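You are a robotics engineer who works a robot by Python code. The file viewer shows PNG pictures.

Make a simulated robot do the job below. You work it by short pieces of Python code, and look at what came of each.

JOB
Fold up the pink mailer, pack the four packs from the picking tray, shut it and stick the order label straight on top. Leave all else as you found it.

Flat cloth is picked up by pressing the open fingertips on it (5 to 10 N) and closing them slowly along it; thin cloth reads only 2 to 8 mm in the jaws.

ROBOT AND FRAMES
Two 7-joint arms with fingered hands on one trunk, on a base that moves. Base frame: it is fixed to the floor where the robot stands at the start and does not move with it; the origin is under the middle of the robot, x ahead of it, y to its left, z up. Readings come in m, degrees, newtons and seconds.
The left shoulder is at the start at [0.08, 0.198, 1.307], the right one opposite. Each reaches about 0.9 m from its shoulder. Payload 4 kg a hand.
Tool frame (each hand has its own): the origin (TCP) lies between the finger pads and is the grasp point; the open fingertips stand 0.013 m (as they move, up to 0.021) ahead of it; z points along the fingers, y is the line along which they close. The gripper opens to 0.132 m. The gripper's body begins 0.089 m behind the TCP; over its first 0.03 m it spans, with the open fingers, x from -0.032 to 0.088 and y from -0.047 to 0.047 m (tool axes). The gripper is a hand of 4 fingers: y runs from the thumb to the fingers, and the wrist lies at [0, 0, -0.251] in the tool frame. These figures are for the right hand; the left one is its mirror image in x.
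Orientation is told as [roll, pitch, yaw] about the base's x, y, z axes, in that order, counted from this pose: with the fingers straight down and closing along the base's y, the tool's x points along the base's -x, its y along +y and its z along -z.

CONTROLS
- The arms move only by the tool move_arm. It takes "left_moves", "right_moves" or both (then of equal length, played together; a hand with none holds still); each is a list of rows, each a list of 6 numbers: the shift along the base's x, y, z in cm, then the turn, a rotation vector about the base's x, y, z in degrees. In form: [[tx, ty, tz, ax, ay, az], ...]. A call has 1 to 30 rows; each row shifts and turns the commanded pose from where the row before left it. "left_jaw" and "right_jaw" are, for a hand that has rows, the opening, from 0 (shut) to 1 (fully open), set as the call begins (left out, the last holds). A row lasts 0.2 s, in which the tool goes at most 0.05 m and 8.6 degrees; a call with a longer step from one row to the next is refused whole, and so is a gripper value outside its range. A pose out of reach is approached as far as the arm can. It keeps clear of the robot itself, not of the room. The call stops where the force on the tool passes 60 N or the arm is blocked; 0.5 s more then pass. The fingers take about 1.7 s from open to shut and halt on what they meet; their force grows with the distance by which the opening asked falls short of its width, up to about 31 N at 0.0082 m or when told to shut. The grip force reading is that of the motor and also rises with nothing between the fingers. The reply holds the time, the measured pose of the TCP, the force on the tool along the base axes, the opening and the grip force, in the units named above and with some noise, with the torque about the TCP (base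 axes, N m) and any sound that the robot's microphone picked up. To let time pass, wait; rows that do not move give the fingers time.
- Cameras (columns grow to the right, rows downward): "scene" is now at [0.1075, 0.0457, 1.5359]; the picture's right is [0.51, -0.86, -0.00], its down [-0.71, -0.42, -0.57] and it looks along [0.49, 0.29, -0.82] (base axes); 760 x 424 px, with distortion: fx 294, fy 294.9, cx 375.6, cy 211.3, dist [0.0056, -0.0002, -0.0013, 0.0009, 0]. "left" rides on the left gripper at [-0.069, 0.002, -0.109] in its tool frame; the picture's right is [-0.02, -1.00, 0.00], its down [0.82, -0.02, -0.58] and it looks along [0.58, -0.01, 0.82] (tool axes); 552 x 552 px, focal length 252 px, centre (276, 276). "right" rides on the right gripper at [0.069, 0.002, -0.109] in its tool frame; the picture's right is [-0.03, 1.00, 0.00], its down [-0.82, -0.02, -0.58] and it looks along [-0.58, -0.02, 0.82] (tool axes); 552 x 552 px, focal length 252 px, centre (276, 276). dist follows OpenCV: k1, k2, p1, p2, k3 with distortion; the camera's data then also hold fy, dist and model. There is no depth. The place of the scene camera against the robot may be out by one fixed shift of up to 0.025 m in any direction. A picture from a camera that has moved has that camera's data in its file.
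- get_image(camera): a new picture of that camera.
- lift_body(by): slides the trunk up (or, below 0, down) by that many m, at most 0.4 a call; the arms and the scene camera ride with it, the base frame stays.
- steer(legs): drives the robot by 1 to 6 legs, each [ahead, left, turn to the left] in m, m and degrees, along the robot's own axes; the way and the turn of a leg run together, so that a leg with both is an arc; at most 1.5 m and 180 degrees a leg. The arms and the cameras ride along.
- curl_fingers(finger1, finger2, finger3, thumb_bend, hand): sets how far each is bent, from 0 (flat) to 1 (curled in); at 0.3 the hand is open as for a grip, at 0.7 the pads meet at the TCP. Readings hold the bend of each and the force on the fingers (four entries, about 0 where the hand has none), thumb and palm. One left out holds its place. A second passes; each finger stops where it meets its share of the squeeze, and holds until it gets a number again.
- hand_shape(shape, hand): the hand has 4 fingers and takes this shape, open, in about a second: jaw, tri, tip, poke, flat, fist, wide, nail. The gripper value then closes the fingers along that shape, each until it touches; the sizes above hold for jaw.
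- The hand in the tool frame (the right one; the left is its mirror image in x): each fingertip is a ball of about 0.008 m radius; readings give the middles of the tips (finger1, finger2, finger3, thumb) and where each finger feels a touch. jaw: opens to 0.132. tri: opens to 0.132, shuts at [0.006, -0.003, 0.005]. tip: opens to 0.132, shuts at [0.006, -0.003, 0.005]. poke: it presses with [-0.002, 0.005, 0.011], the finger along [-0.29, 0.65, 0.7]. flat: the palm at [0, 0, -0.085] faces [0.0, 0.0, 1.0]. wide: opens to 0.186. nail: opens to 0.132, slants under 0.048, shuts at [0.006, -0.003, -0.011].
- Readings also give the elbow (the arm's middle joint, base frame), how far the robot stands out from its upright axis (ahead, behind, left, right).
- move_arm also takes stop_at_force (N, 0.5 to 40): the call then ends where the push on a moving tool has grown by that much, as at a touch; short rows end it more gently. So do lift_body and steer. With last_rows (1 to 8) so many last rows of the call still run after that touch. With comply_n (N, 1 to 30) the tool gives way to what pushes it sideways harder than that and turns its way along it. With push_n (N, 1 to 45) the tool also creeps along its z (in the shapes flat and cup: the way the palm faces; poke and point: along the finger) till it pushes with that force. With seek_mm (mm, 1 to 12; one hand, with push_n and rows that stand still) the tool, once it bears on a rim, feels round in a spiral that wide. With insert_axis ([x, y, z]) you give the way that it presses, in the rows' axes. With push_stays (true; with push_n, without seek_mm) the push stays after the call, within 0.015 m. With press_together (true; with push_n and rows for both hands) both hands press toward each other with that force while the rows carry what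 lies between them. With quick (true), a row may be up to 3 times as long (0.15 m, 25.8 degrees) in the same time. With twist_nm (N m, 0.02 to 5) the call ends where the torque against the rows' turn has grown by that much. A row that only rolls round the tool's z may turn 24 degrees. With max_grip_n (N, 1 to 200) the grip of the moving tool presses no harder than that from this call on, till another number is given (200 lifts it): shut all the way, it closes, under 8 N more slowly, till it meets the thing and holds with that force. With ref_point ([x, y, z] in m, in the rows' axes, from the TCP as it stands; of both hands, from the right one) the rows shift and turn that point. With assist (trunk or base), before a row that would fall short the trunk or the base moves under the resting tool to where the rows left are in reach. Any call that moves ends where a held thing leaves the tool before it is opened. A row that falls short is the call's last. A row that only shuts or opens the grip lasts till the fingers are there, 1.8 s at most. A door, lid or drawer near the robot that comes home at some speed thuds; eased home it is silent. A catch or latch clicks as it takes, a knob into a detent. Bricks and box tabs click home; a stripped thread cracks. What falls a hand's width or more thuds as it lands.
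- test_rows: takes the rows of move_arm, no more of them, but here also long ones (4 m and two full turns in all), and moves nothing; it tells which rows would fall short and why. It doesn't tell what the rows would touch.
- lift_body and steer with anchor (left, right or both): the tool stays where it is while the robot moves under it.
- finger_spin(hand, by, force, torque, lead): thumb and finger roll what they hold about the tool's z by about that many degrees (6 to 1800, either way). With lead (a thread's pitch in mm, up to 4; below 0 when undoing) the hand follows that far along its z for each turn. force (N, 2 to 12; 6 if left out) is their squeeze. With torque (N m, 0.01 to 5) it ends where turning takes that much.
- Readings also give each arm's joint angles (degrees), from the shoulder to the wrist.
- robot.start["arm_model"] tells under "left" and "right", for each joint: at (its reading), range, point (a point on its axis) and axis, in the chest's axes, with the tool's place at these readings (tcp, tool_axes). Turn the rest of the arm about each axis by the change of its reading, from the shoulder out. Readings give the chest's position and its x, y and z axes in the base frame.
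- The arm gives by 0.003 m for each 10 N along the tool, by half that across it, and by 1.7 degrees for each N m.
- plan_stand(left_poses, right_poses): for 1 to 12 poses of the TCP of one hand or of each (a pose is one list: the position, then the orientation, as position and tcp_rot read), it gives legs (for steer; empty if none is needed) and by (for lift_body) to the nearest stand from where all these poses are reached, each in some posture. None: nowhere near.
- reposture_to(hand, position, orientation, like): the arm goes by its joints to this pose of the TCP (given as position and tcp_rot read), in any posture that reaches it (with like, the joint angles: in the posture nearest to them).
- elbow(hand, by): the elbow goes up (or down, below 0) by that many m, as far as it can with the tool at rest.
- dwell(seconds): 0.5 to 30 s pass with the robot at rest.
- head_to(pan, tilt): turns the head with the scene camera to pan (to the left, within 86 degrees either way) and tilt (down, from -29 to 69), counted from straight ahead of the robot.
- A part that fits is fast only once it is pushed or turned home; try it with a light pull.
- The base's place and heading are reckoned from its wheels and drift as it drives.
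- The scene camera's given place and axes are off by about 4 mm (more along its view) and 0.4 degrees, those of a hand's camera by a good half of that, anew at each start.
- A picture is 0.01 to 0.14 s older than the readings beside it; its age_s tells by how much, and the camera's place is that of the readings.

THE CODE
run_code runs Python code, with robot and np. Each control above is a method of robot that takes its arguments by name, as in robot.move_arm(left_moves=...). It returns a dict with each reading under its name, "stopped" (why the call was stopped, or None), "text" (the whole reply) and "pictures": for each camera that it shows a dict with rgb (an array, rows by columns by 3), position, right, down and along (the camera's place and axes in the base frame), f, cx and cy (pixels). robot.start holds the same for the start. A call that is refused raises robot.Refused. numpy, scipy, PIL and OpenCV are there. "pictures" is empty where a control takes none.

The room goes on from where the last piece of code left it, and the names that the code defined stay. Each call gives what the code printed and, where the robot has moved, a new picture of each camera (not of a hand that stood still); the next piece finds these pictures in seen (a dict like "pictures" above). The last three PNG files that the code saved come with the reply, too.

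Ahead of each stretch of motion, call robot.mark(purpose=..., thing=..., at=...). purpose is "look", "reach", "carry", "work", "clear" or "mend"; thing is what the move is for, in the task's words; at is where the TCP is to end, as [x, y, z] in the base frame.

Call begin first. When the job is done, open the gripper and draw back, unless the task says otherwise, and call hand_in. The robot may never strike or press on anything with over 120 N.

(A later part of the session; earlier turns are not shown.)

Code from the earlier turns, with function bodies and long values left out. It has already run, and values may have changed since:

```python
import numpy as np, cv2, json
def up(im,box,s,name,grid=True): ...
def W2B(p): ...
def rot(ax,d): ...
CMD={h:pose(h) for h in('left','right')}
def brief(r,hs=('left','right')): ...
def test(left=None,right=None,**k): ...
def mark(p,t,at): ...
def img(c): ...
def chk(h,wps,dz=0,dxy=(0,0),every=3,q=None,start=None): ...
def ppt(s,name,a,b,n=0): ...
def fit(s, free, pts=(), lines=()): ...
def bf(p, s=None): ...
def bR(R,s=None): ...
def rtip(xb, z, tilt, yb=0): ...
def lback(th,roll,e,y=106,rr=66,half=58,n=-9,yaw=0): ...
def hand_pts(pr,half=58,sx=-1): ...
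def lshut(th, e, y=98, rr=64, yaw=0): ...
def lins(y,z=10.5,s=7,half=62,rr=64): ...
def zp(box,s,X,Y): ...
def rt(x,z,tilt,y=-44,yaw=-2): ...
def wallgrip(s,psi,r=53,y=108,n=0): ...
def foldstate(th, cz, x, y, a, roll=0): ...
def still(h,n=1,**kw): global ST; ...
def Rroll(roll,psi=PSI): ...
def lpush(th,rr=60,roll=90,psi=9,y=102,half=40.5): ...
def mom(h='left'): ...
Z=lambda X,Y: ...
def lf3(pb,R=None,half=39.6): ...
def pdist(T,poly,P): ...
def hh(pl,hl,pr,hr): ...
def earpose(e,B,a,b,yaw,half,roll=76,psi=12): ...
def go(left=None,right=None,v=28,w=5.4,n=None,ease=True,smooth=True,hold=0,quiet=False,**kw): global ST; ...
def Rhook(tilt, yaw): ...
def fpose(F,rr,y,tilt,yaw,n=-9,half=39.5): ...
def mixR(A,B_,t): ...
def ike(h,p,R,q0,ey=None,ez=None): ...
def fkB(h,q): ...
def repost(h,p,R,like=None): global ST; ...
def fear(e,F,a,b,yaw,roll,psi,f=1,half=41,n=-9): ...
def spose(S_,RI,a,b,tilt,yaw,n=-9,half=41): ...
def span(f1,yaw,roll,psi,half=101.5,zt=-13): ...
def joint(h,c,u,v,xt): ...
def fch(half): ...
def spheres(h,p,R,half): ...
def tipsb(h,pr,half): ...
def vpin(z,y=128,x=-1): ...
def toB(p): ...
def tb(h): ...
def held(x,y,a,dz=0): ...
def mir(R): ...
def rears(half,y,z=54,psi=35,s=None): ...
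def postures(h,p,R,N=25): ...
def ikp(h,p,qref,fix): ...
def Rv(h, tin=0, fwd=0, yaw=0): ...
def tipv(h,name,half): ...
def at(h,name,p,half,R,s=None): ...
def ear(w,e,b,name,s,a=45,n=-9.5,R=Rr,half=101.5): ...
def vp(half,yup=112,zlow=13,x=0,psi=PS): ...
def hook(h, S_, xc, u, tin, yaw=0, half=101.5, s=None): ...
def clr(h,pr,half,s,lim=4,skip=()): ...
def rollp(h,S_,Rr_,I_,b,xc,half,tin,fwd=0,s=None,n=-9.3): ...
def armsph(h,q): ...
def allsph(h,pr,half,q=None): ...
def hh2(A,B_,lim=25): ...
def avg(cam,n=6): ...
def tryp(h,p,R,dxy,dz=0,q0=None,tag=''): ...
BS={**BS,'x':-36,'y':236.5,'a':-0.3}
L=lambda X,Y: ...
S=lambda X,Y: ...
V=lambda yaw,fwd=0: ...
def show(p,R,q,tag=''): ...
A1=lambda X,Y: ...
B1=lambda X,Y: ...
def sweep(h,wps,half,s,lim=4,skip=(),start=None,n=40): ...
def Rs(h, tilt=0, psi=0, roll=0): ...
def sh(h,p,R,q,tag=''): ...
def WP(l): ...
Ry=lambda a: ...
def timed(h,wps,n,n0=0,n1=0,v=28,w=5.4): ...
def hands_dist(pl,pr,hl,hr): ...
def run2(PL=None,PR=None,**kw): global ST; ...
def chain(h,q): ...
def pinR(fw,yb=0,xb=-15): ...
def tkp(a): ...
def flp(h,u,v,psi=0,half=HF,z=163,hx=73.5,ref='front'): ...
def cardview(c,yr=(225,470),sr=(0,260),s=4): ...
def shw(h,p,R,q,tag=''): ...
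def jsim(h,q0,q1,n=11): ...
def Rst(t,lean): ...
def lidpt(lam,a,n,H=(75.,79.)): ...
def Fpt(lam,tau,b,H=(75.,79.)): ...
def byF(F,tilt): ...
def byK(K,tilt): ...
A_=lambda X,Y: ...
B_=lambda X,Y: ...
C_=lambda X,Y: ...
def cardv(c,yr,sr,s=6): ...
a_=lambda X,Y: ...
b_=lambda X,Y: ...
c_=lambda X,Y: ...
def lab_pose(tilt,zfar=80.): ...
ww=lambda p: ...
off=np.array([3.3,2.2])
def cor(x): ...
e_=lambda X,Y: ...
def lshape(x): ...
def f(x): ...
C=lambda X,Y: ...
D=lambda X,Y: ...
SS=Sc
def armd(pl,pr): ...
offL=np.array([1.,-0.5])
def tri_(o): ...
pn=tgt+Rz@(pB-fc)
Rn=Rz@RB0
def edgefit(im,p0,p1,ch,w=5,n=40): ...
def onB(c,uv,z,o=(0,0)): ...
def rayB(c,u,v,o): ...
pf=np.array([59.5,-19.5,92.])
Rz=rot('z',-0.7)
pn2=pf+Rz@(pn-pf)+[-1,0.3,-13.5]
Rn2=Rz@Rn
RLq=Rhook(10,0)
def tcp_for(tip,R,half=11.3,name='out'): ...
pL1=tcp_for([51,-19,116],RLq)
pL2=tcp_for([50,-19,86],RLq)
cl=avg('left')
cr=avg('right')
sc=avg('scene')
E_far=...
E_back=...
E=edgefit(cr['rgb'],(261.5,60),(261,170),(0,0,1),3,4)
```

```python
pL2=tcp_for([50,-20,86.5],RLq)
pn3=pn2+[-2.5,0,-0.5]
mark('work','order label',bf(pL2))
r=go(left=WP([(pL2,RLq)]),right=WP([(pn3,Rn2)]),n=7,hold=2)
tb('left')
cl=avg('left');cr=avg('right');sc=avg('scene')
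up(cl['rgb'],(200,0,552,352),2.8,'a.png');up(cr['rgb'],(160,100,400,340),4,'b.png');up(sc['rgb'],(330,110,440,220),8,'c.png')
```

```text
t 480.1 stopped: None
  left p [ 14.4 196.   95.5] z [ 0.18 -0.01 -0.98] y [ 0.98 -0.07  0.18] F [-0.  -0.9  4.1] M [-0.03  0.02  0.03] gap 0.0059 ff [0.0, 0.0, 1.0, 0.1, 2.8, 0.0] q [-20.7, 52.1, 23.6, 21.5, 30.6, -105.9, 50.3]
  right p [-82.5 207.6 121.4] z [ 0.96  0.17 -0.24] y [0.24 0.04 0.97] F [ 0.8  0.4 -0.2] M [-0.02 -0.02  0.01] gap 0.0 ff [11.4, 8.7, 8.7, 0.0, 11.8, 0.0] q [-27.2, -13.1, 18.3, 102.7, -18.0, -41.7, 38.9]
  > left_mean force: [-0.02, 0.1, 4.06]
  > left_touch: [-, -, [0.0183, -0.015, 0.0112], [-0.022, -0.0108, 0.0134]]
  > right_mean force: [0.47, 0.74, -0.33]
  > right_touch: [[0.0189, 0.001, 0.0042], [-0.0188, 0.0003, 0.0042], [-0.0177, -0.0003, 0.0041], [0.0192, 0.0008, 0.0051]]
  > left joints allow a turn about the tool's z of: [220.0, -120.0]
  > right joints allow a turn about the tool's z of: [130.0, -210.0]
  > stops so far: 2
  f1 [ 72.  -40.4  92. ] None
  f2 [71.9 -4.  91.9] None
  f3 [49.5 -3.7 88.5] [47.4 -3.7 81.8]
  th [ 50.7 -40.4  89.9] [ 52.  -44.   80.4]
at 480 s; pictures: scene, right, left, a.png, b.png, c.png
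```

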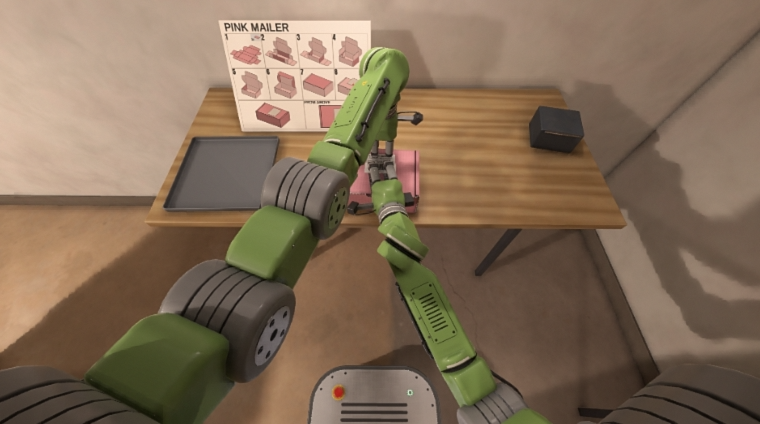

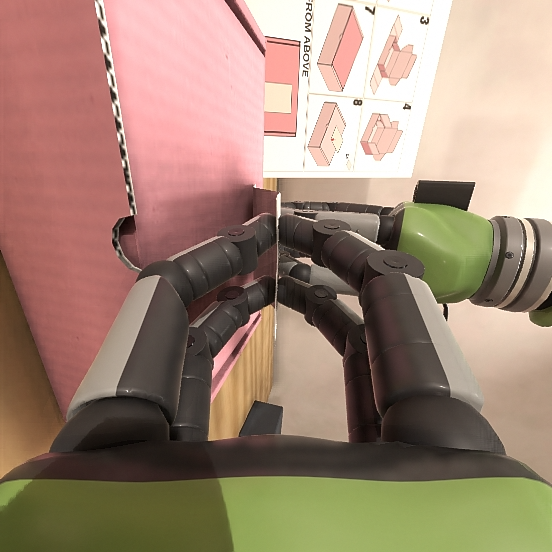

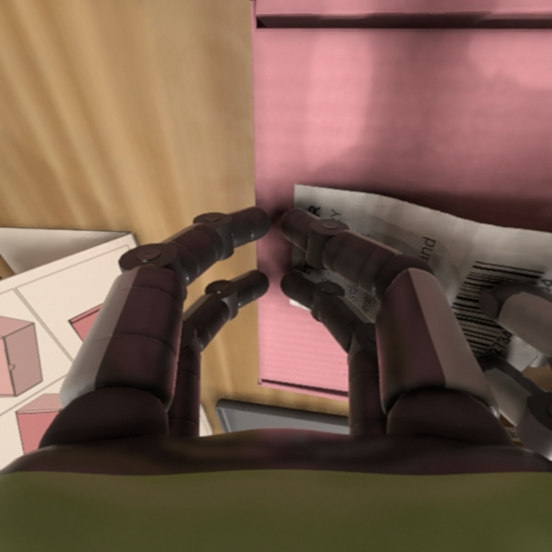

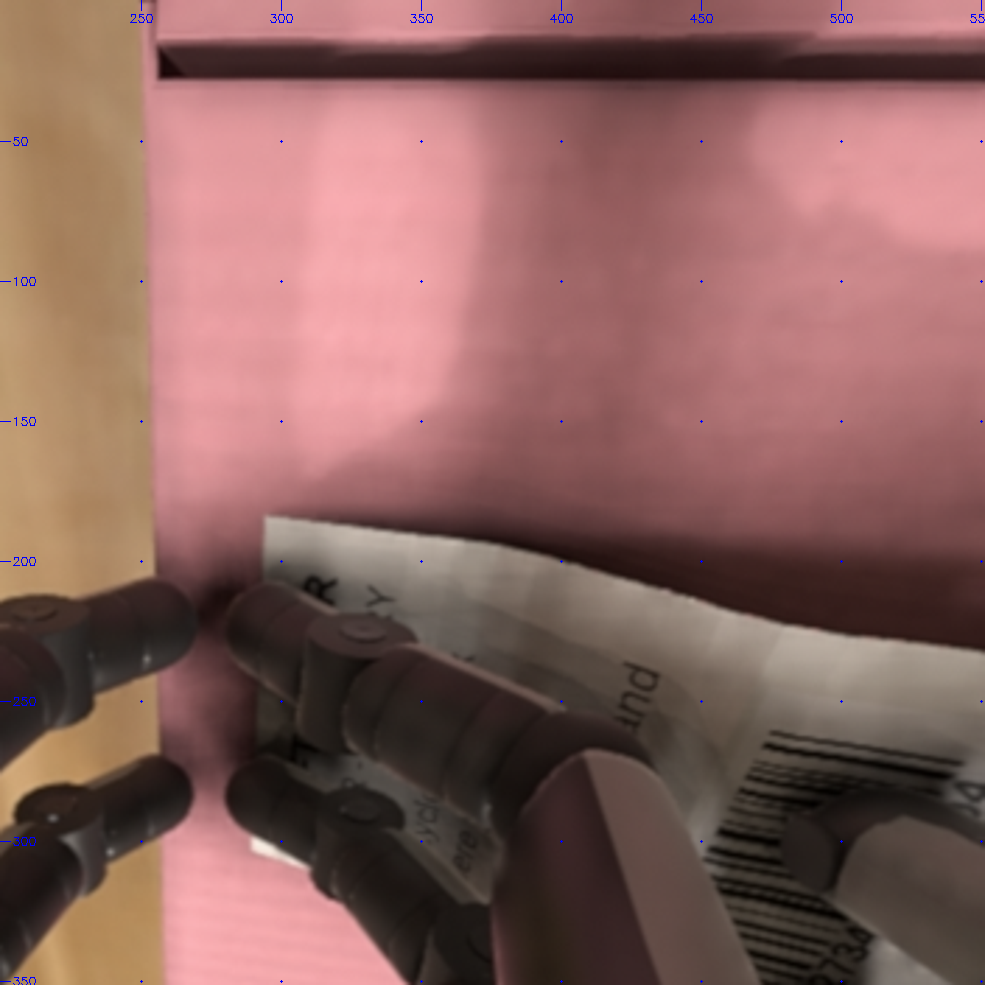

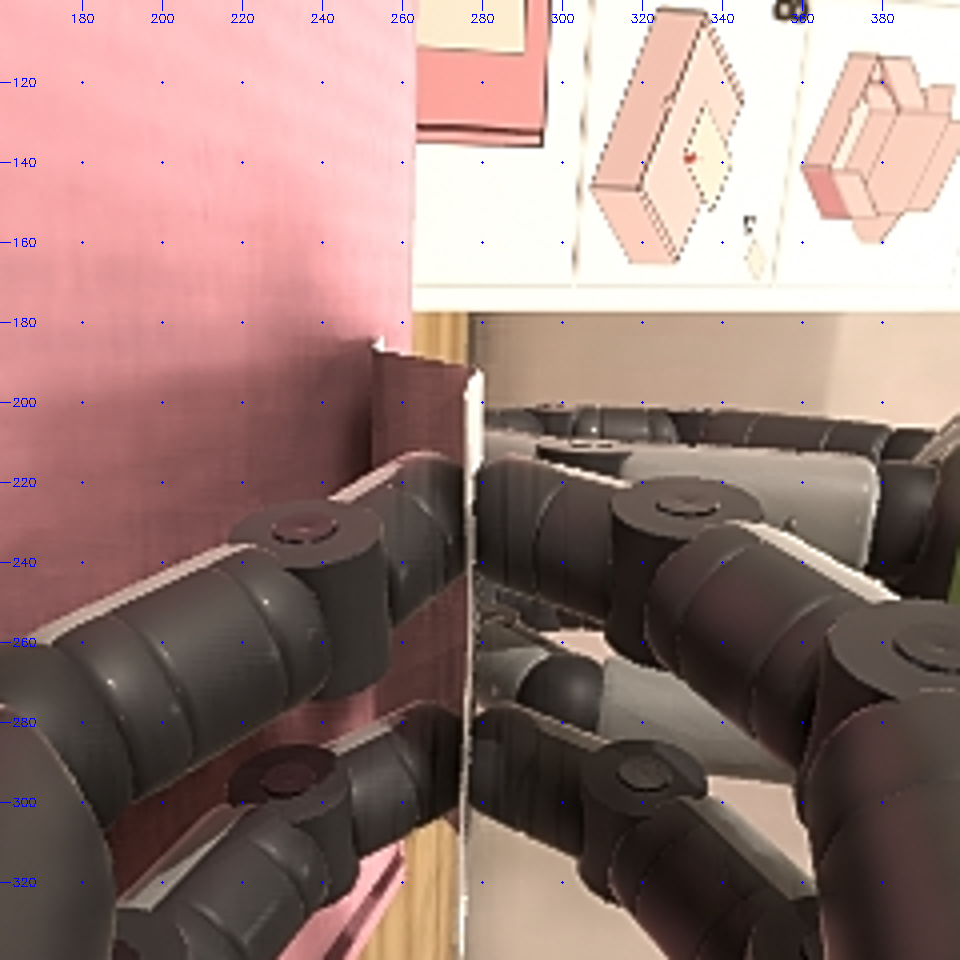

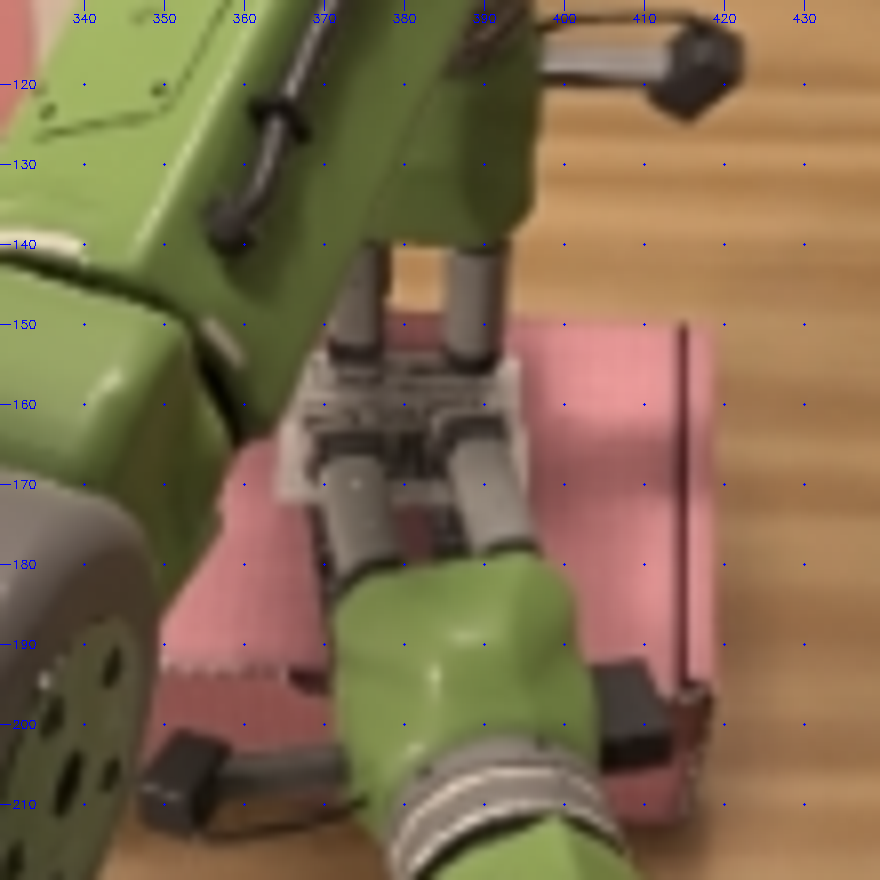

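```python
E_far=np.vstack([edgefit(cl['rgb'],(294,187),(293.3,204),(0,1,0),3,6),edgefit(cl['rgb'],(291.5,250),(290.7,266),(0,1,0),3,6),edgefit(cl['rgb'],(289.5,301),(289.4,303),(0,1,0),3,3)])
E_back=np.vstack([edgefit(cl['rgb'],(252,40),(254.5,180),(0,0,1),4,20),edgefit(cl['rgb'],(257.2,310),(258,370),(0,0,1),4,8)])
for nm,E,z in(('far',E_far,80.5),('back',E_back,80)):
    P=onB(cl,E,z,offL);k=np.polyfit(P[:,1],P[:,0],1);print(nm,'x at y=-19',np.polyval(k,-19).round(1),'yaw',(-np.degrees(np.arctan(k[0]))).round(2),'res',np.std(P[:,0]-np.polyval(k,P[:,1])).round(2),P[[0,-1]].round(1))
print('corners',onB(cl,[(294,183.7),(289.3,304)],80.5,offL).round(1),'lid right edge',onB(cl,[(256,27.5),(400,28),(550,28)],80,offL).round(1))
E=edgefit(cl['rgb'],(297,184),(385,194),(0,1,0),3,8);print(onB(cl,E,80.5,offL).round(1))
up(cl['rgb'],(240,170,400,330),6,'a.png');up(cr['rgb'],(240,170,300,230),14,'b.png')
```

```text
far x at y=-19 54.2 yaw 1.44 res 0.13 [[ 55.1 -56.3  80.5]
 [ 53.2  17.3  80.5]]
back x at y=-19 74.8 yaw -0.08 res 0.1 [[  75.  -108.4   80. ]
 [  75.    96.6   80. ]]
corners [[ 55.3 -57.8  80.5]
 [ 53.3  18.2  80.5]] lid right edge [[  72.9 -111.8   80. ]
 [  22.7 -111.6   80. ]
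 [ -22.6 -111.5   80. ]]
[[ 53.9 -57.6  80.5]
 [ 47.8 -57.5  80.5]
 [ 41.9 -57.2  80.5]
 [ 36.  -56.9  80.5]
 [ 30.2 -56.8  80.5]
 [ 24.4 -56.5  80.5]
 [ 18.7 -56.3  80.5]
 [ 13.  -55.5  80.5]]
at 480 s; pictures: a.png, b.png
```

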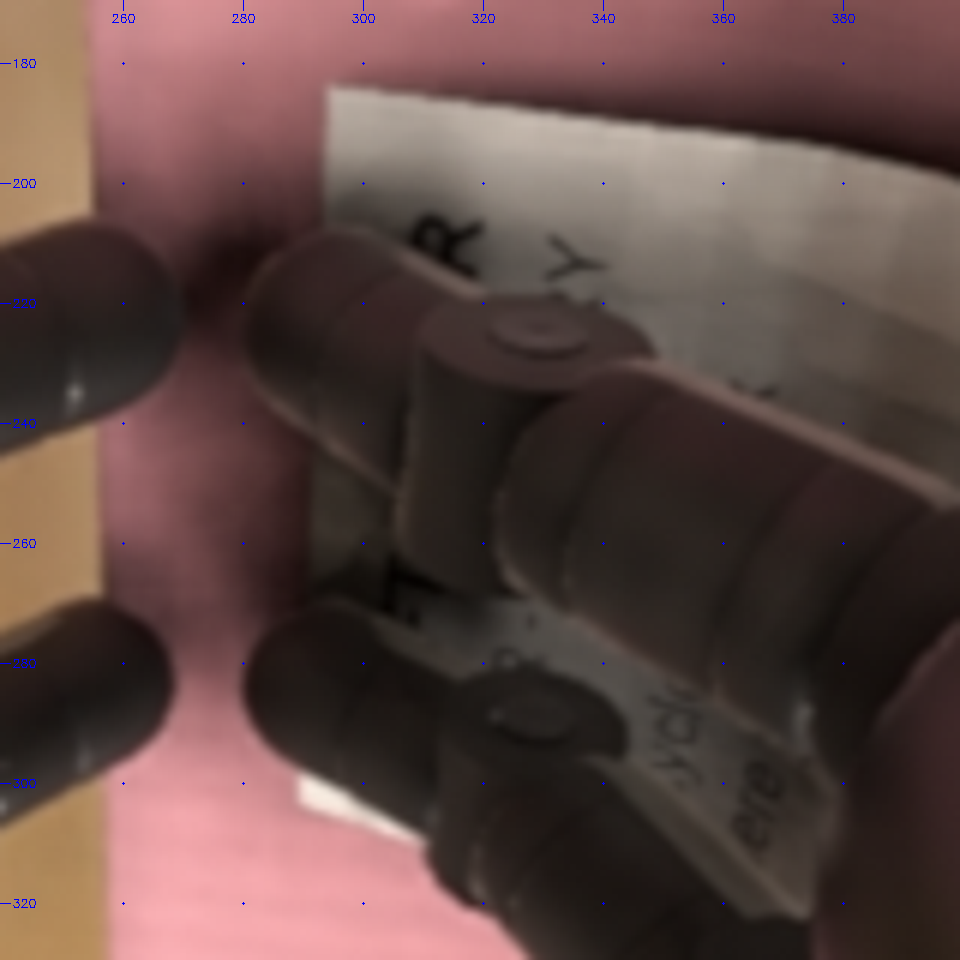

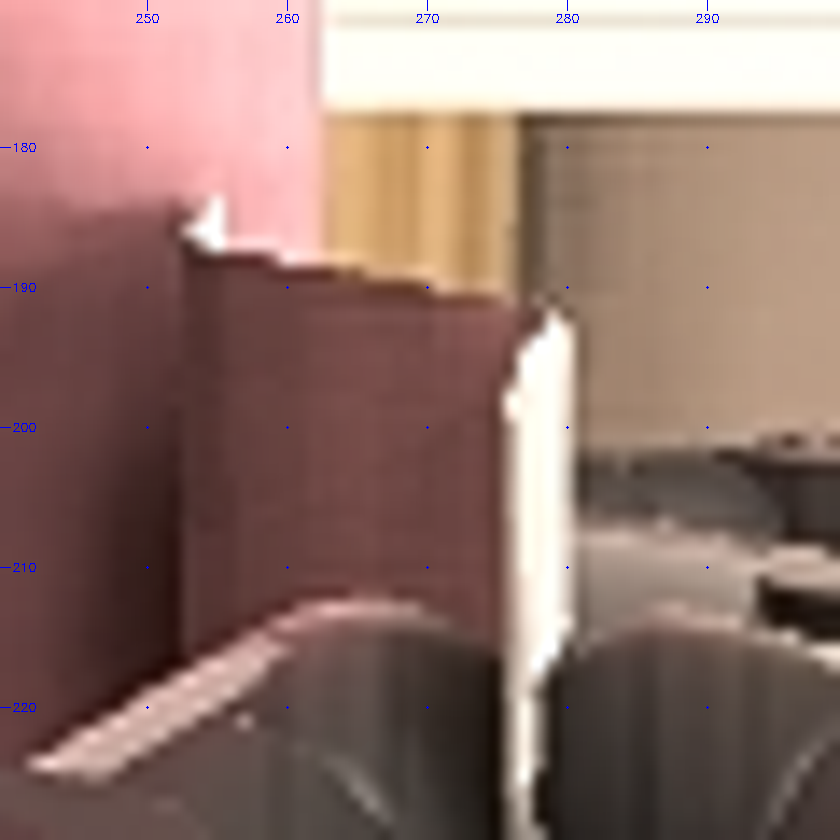

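```python
Rq=rot('z',20)@Rhook(74,0)
wR=[(pn3+[-12,0,3],Rn2),(pn3+[-38,-4,6],Rn2),(np.array([-100,-90,140.]),Rq),(np.array([-110,-220,170.]),Rq)]
print(sweep('right',WP(wR),13,SS,8))
t=test(right=WP(wR))
chk('right',WP(wR))
for p,R in WP(wR): print(armd(CMD['left'],(p,R))[:3],hands_dist(CMD['left'],(p,R),11.3,13))
for x in (20,-10,-40,-52):
    for tl in (10,1):
        R_=Rhook(tl,0);pl=WP([(tcp_for([x,-20,87],R_),R_)])[0]
        print(x,tl,armd(pl,WP(wR)[-1]))
```

```text
{'f3m|F-': 6, 'f3m|F+': 6, 'thm|F-': 7, 'thm|F+': 8, 'f3m|Lid-': 5, 'thm|Lid-': 7, 'f3m|Tk-': 5, 'f3m|Tk+': 7, 'thm|Tk-': 7, 'thm|Tk+': 7}
10 rows: every row is in reach
right fingertips at the last pose, as now bent (base frame): [[0.297, 0.358, 0.976], [0.317, 0.328, 0.975], [0.316, 0.327, 0.964], [0.295, 0.358, 0.966]]
0 [-107.  207.  125.] [-30. -17.  18. 107. -21. -44.  43.]  elb [-610.   18.  123.] wr [-347.  165.  186.]
3 [-147.  154.  137.] [-18. -28.  21. 118.   6. -42.  15.]  elb [-665.    1.  132.] wr [-381.   92.  205.]
6 [-162.   83.  153.] [  1. -32.  21. 124.  38. -49. -11.]  elb [-690.   23.  137.] wr [-394.   16.  222.]
9 [-169.   10.  170.] [ 21. -30.  22. 125.  62. -65. -23.]  elb [-671.   47.  134.] wr [-401.  -56.  239.]
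(183, [-222.0, 273.0, 318.0], [-243.0, 182.0, 161.0]) (32, 'thm', 'f2T')
(185, [-222.0, 273.0, 318.0], [-246.0, 183.0, 158.0]) (58, 'thm', 'f2T')
(223, [-222.0, 273.0, 318.0], [-261.0, 107.0, 173.0]) (96, 'body', 'f1T')
(320, [-187.0, 260.0, 322.0], [-280.0, -21.0, 203.0]) (160, 'cam', 'f1T')
20 10 (310, [-196.0, 257.0, 310.0], [-280.0, -21.0, 203.0], [-21.0, 39.0, 36.0, 27.0, 34.0, -113.0, 54.0], [21.0, -26.0, 16.0, 128.0, 62.0, -66.0, -21.0], np.float64(0.0))
20 1 (327, [-178.0, 259.0, 336.0], [-280.0, -21.0, 203.0], [-20.0, 59.0, 19.0, 14.0, 36.0, -112.0, 53.0], [21.0, -26.0, 16.0, 128.0, 62.0, -66.0, -21.0], np.float64(0.0))
-10 10 (302, [-206.0, 253.0, 305.0], [-280.0, -21.0, 203.0], [-22.0, 29.0, 45.0, 33.0, 37.0, -119.0, 58.0], [21.0, -26.0, 16.0, 128.0, 62.0, -66.0, -21.0], np.float64(0.0))
-10 1 (316, [-188.0, 256.0, 323.0], [-280.0, -21.0, 203.0], [-21.0, 43.0, 38.0, 17.0, 40.0, -119.0, 58.0], [21.0, -26.0, 16.0, 128.0, 62.0, -66.0, -21.0], np.float64(0.0))
-40 10 (292, [-100.0, 206.0, 236.0], [-280.0, -21.0, 203.0], [-23.0, 20.0, 52.0, 38.0, 40.0, -124.0, 62.0], [21.0, -26.0, 16.0, 128.0, 62.0, -66.0, -21.0], np.float64(0.0))
-40 1 (304, [-76.0, 204.0, 212.0], [-280.0, -21.0, 203.0], [-22.0, 31.0, 50.0, 20.0, 44.0, -125.0, 62.0], [21.0, -26.0, 16.0, 128.0, 62.0, -66.0, -21.0], np.float64(0.0))
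-52 10 (285, [-112.0, 207.0, 236.0], [-280.0, -21.0, 203.0], [-24.0, 16.0, 55.0, 40.0, 41.0, -126.0, 63.0], [21.0, -26.0, 16.0, 128.0, 62.0, -66.0, -21.0], np.float64(0.0))
-52 1 (297, [-88.0, 205.0, 212.0], [-280.0, -21.0, 203.0], [-22.0, 27.0, 54.0, 21.0, 45.0, -127.0, 63.0], [21.0, -26.0, 16.0, 128.0, 62.0, -66.0, -21.0], np.float64(0.0))
at 480 s; pictures: scene
```

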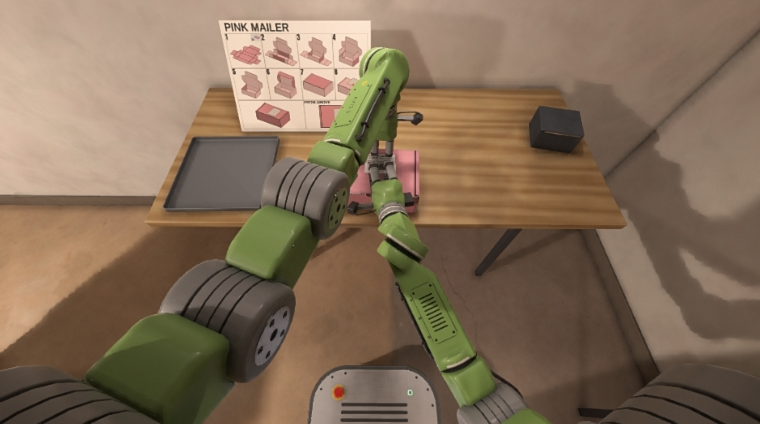

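```python
mark('clear','order label',bf(wR[1][0]))
r=go(right=WP([(pn3+[0,0,2],Rn2)]),n=2,hold=1,right_jaw=13/186,quiet=True)
print(r['right_finger_gap'],r['right_finger forces'],r['stopped'])
if max(r['right_finger forces'])<1.5 and not r['stopped']:
    r=go(right=WP(wR[:2]),n=5,quiet=True)
brief(r)
cl=avg('left');cr=avg('right');sc=avg('scene')
up(sc['rgb'],(330,110,440,220),8,'c.png')
```

```text
0.015 [0.0, 0.0, 1.2, 0.0, 1.0, 0.0] None
t 482.7 stopped: None
  left p [ 14.  196.   95.7] z [ 0.17 -0.01 -0.98] y [ 0.98 -0.06  0.18] F [-0.9  0.7  4.4] M [-0.05  0.02  0.  ] gap 0.0061 ff [0.0, 0.0, 0.1, 0.1, 4.1, 0.0] q [-20.7, 52.2, 23.5, 21.4, 30.6, -105.8, 50.2]
  right p [-120.6  205.6  127.7] z [ 0.96  0.17 -0.24] y [0.24 0.04 0.97] F [-0.  -0.1  0.2] M [-0.   -0.01  0.05] gap 0.0096 ff [0.1, 0.0, 1.0, 0.0, 1.0, 0.0] q [-30.5, -19.2, 19.0, 109.1, -21.3, -44.7, 43.5]
  > left_touch: [-, -, -, [-0.0146, -0.0137, 0.0148]]
  > right_touch: [-, -, [-0.0188, -0.0046, 0.0058], [0.0189, -0.0048, 0.0051]]
  > right joints allow a turn about the tool's z of: [130.0, -220.0]
  > stops so far: 2
at 483 s; pictures: scene, right, c.png
```

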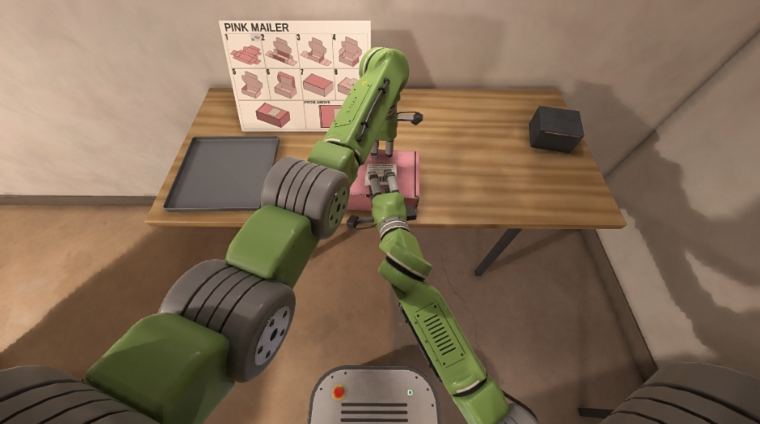

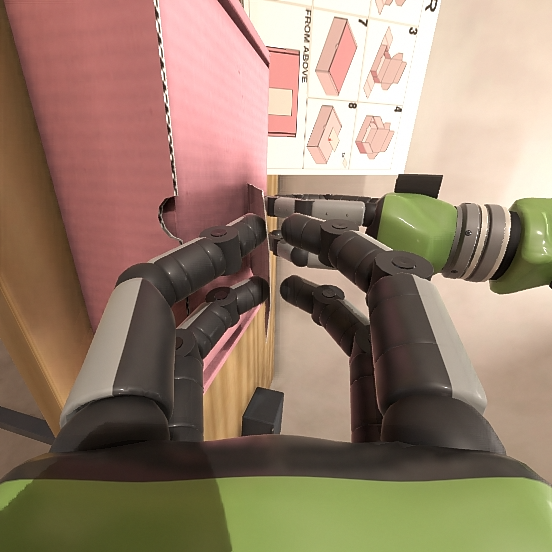

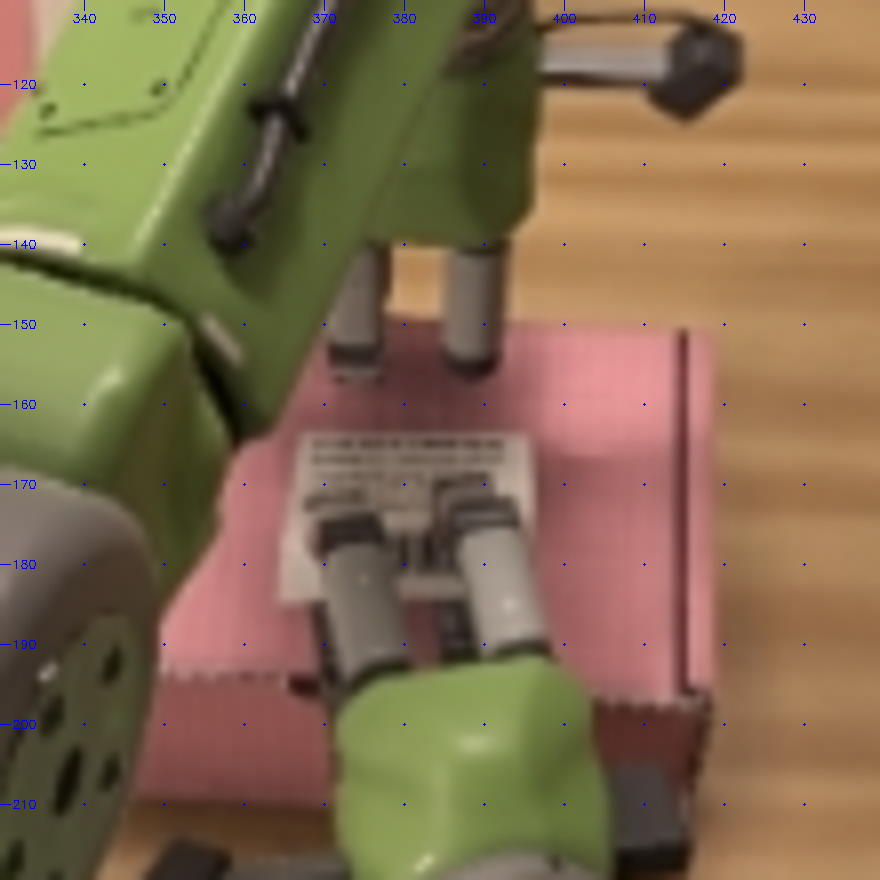

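```python
up(cl['rgb'],(200,0,552,400),2.5,'a.png');up(cr['rgb'],(200,160,340,360),5,'b.png')
tb('right');tb('left')
E_back=np.vstack([edgefit(cl['rgb'],(254,40),(256.5,180),(0,0,1),7,20),edgefit(cl['rgb'],(259.2,310),(260,370),(0,0,1),7,8)])
for nm,E,z in(('back',E_back,80),):
    P=onB(cl,E,z,offL);k=np.polyfit(P[:,1],P[:,0],1);print(nm,'x at y=-19',np.polyval(k,-19).round(1),'yaw',(-np.degrees(np.arctan(k[0]))).round(2),'res',np.std(P[:,0]-np.polyval(k,P[:,1])).round(2),P[[0,-1]].round(1))
```

```text
f1 [-73.6  -2.6 137.1] None
  f2 [-65.3 -37.6 135.6] None
  f3 [-68.8 -39.  114.7] [-66.2 -39.  121.9]
  th [-78.2  -2.9 115.3] [-76.   -2.6 121.8]
  f1 [ 71.7 -40.3  92.2] None
  f2 [71.5 -3.9 92.1] None
  f3 [49.  -3.7 88.7] None
  th [ 49.  -41.4  88.3] [ 49.  -36.6  78.8]
back x at y=-19 71.8 yaw -0.02 res 0.16 [[  71.9 -108.5   80. ]
 [  72.2   96.    80. ]]
at 483 s; pictures: a.png, b.png
```

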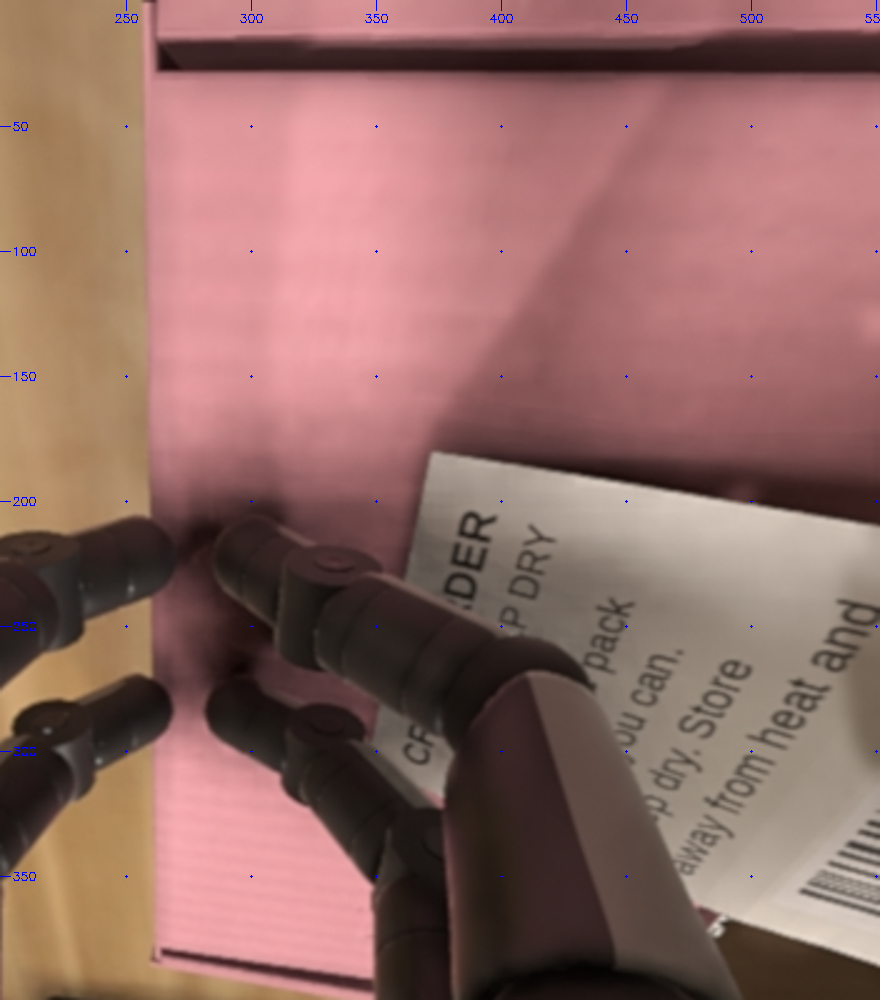

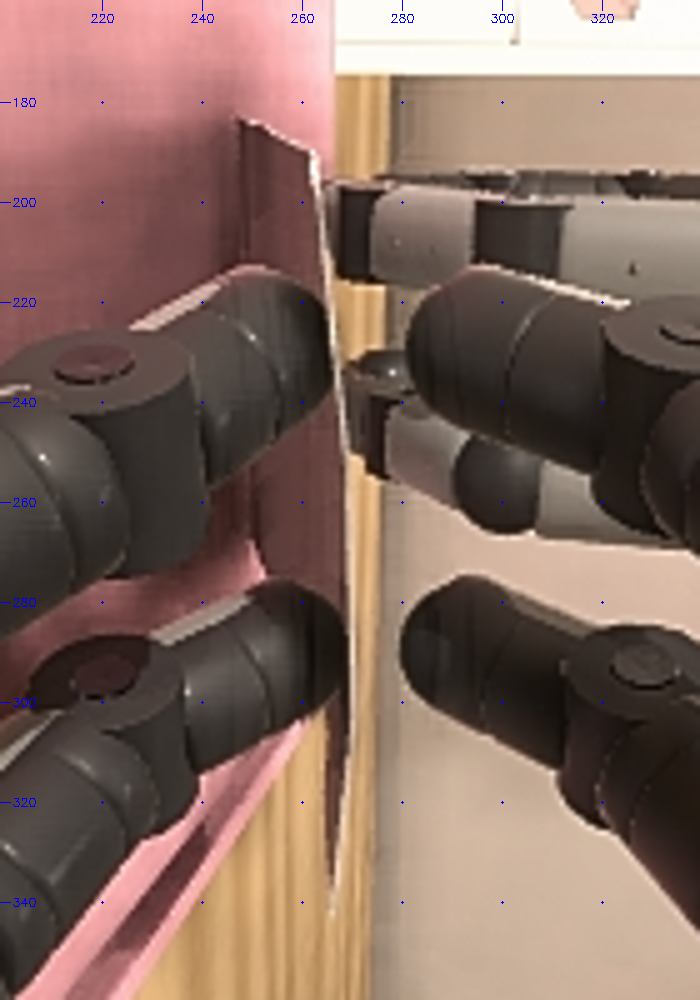

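```python
print('lid right edge',onB(cl,[(262,27.8),(400,28),(550,28.5)],80,offL).round(1))
E_far=np.vstack([edgefit(cl['rgb'],(371.3,183),(361.5,226),(0,1,0),3,10),edgefit(cl['rgb'],(349.8,285),(348.3,294),(0,1,0),3,4)])
for z in(80.5,84):
    P=onB(cl,E_far,z,offL);k=np.polyfit(P[:,1],P[:,0],1);print(z,'x at y=-19',np.polyval(k,-19).round(1),'yaw',(-np.degrees(np.arctan(k[0]))).round(2),P[[0,-1]].round(1))
o_,d_=rayB(cr,247,183.3,off)
for x in (18,20,22,24): print((o_+d_*(x-o_[0])/d_[0]).round(1))
# box moved 3 mm toward the robot
BSold=dict(BS)
d=rot('z',BS['a'])@np.array([-3.0,0,0])
for s in (BS,SS): s['x']=BSold['x']+d[0];s['y']=BSold['y']+d[1]
print(BS['x'],BS['y'],toB(CMD['right'][0]),toB(CMD['left'][0]))
for tl in (3,5,7):
    R_=Rhook(tl,0)
    w_=[(tcp_for([45,-20,124],Rhook(8,0)),Rhook(8,0)),(tcp_for([29,-20,84],R_),R_)]
    pr_=WP([(np.array([-30.5,-18.1,120.8]),Rn2)])[0]
    print(tl,armd(WP(w_)[1],pr_),hands_dist(WP(w_)[1],pr_,11.3,13))
    test(left=WP(w_))
```

```text
lid right edge [[  70.1 -111.8   80. ]
 [  22.1 -111.6   80. ]
 [ -23.4 -111.4   80. ]]
80.5 x at y=-19 18.4 yaw 1.68 [[ 19.6 -60.7  80.5]
 [ 18.1   3.9  80.5]]
84 x at y=-19 19.0 yaw 1.68 [[ 20.2 -61.6  84. ]
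 [ 18.7   1.2  84. ]]
[18.  14.5 75.7]
[20.  14.4 74.9]
[22.  14.4 74.2]
[24.  14.3 73.4]
-47.09269215077948 222.30926942123236 [-71.6125 -22.1042 126.2533] [ 63.2601 -20.      93.3863]
3 (189, [-15.0, 200.0, 209.0], [-194.0, 187.0, 150.0], [-20.0, 58.0, 20.0, 16.0, 35.0, -110.0, 52.0], [-27.0, -12.0, 18.0, 102.0, -18.0, -42.0, 39.0], np.float64(0.0)) (-2, 'thm', 'f2T')
5 rows: every row is in reach
left fingertips at the last pose, as now bent (base frame): [[0.409, 0.555, 0.885], [0.399, 0.59, 0.885], [0.378, 0.584, 0.884], [0.387, 0.548, 0.884]]
5 (185, [-19.0, 200.0, 210.0], [-194.0, 187.0, 150.0], [-20.0, 52.0, 25.0, 18.0, 35.0, -111.0, 52.0], [-27.0, -12.0, 18.0, 102.0, -18.0, -42.0, 39.0], np.float64(0.0)) (-3, 'thm', 'f2T')
5 rows: every row is in reach
left fingertips at the last pose, as now bent (base frame): [[0.409, 0.555, 0.886], [0.399, 0.59, 0.886], [0.378, 0.584, 0.884], [0.387, 0.548, 0.884]]
7 (178, [-232.0, 275.0, 312.0], [-251.0, 177.0, 164.0], [-21.0, 48.0, 29.0, 21.0, 34.0, -111.0, 53.0], [-27.0, -12.0, 18.0, 102.0, -18.0, -42.0, 39.0], np.float64(0.0)) (-5, 'thm', 'f2T')
5 rows: every row is in reach
left fingertips at the last pose, as now bent (base frame): [[0.409, 0.555, 0.887], [0.399, 0.59, 0.887], [0.378, 0.584, 0.884], [0.387, 0.548, 0.884]]
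at 483 s; pictures: scene
```

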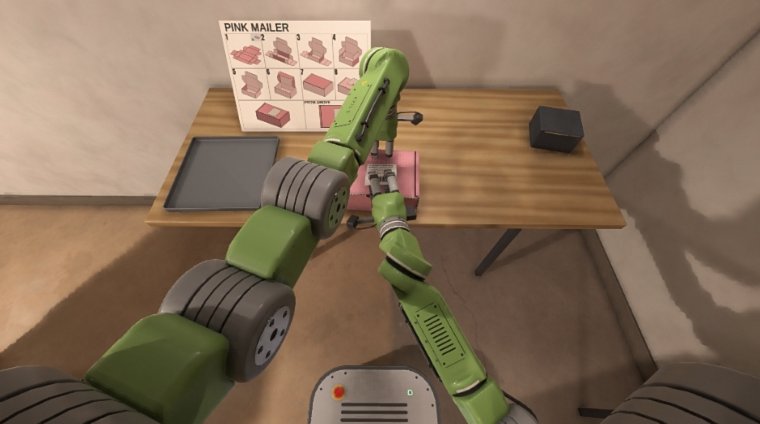

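```python
RL8=Rhook(8,0)
pLh=tcp_for([46,-20.5,120],RL8)
Rn3=rot('z',-1.6)@Rn2
pH=np.array([-31.5,-16.2,127.5])
mark('mend','order label',bf(pH))
pR0=toB(CMD['right'][0])
r=go(left=WP([(pLh,RL8)]),right=WP([(pR0+[0,0,2],Rn2)]),n=4,right_jaw=0,max_grip_n=12,quiet=True)
print(r['stopped'],r['right_finger forces'],r['right_finger_gap'])
if not r['stopped']:
    r=go(right=WP([(pR0+[8,1,5],Rn2),(pH+[-8,-1,2],Rn3),(pH,Rn3)]),n=6,hold=1,quiet=True)
brief(r);tb('right')
cl=avg('left');cr=avg('right');sc=avg('scene')
up(cl['rgb'],(200,0,552,400),2.5,'a.png');up(cr['rgb'],(200,160,340,360),5,'b.png');up(sc['rgb'],(330,110,440,220),8,'c.png')
```

```text
None [7.4, 7.6, 6.8, 0.0, 6.8, 0.1] 0.0052
t 485.8 stopped: None
  left p [  7.  196.4 127.2] z [ 0.14 -0.01 -0.99] y [ 0.99 -0.07  0.14] F [0.8 0.7 0.5] M [-0.02 -0.    0.01] gap 0.0059 ff [0.0, 0.1, 0.0, 0.0, 0.1, 0.0] q [-20.6, 53.0, 28.0, 18.9, 34.5, -112.2, 53.2]
  right p [-81.2 209.1 127.6] z [ 0.96  0.14 -0.24] y [0.24 0.04 0.97] F [-0.5  0.1  0.7] M [0.02 0.   0.  ] gap 0.0051 ff [7.5, 7.1, 6.8, 0.1, 7.0, 0.0] q [-28.5, -12.4, 19.1, 102.4, -20.6, -44.9, 43.0]
  > right_touch: [[0.0175, -0.0005, 0.0036], [-0.0178, -0.0017, 0.0033], [-0.0178, -0.0025, 0.0045], [0.0184, -0.0011, 0.0027]]
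  > right joints allow a turn about the tool's z of: [130.0, -220.0]
  > stops so far: 2
  f1 [-33.2   2.9 131.6] [-33.6   2.3 126.2]
  f2 [-26.4 -32.  131.1] [-26.6 -32.4 125.1]
  f3 [-26.9 -33.3 119.7] [-25.7 -32.2 124.1]
  th [-35.7   2.2 121.2] [-34.8   2.9 125.9]
at 486 s; pictures: scene, right, left, a.png, b.png, c.png
```

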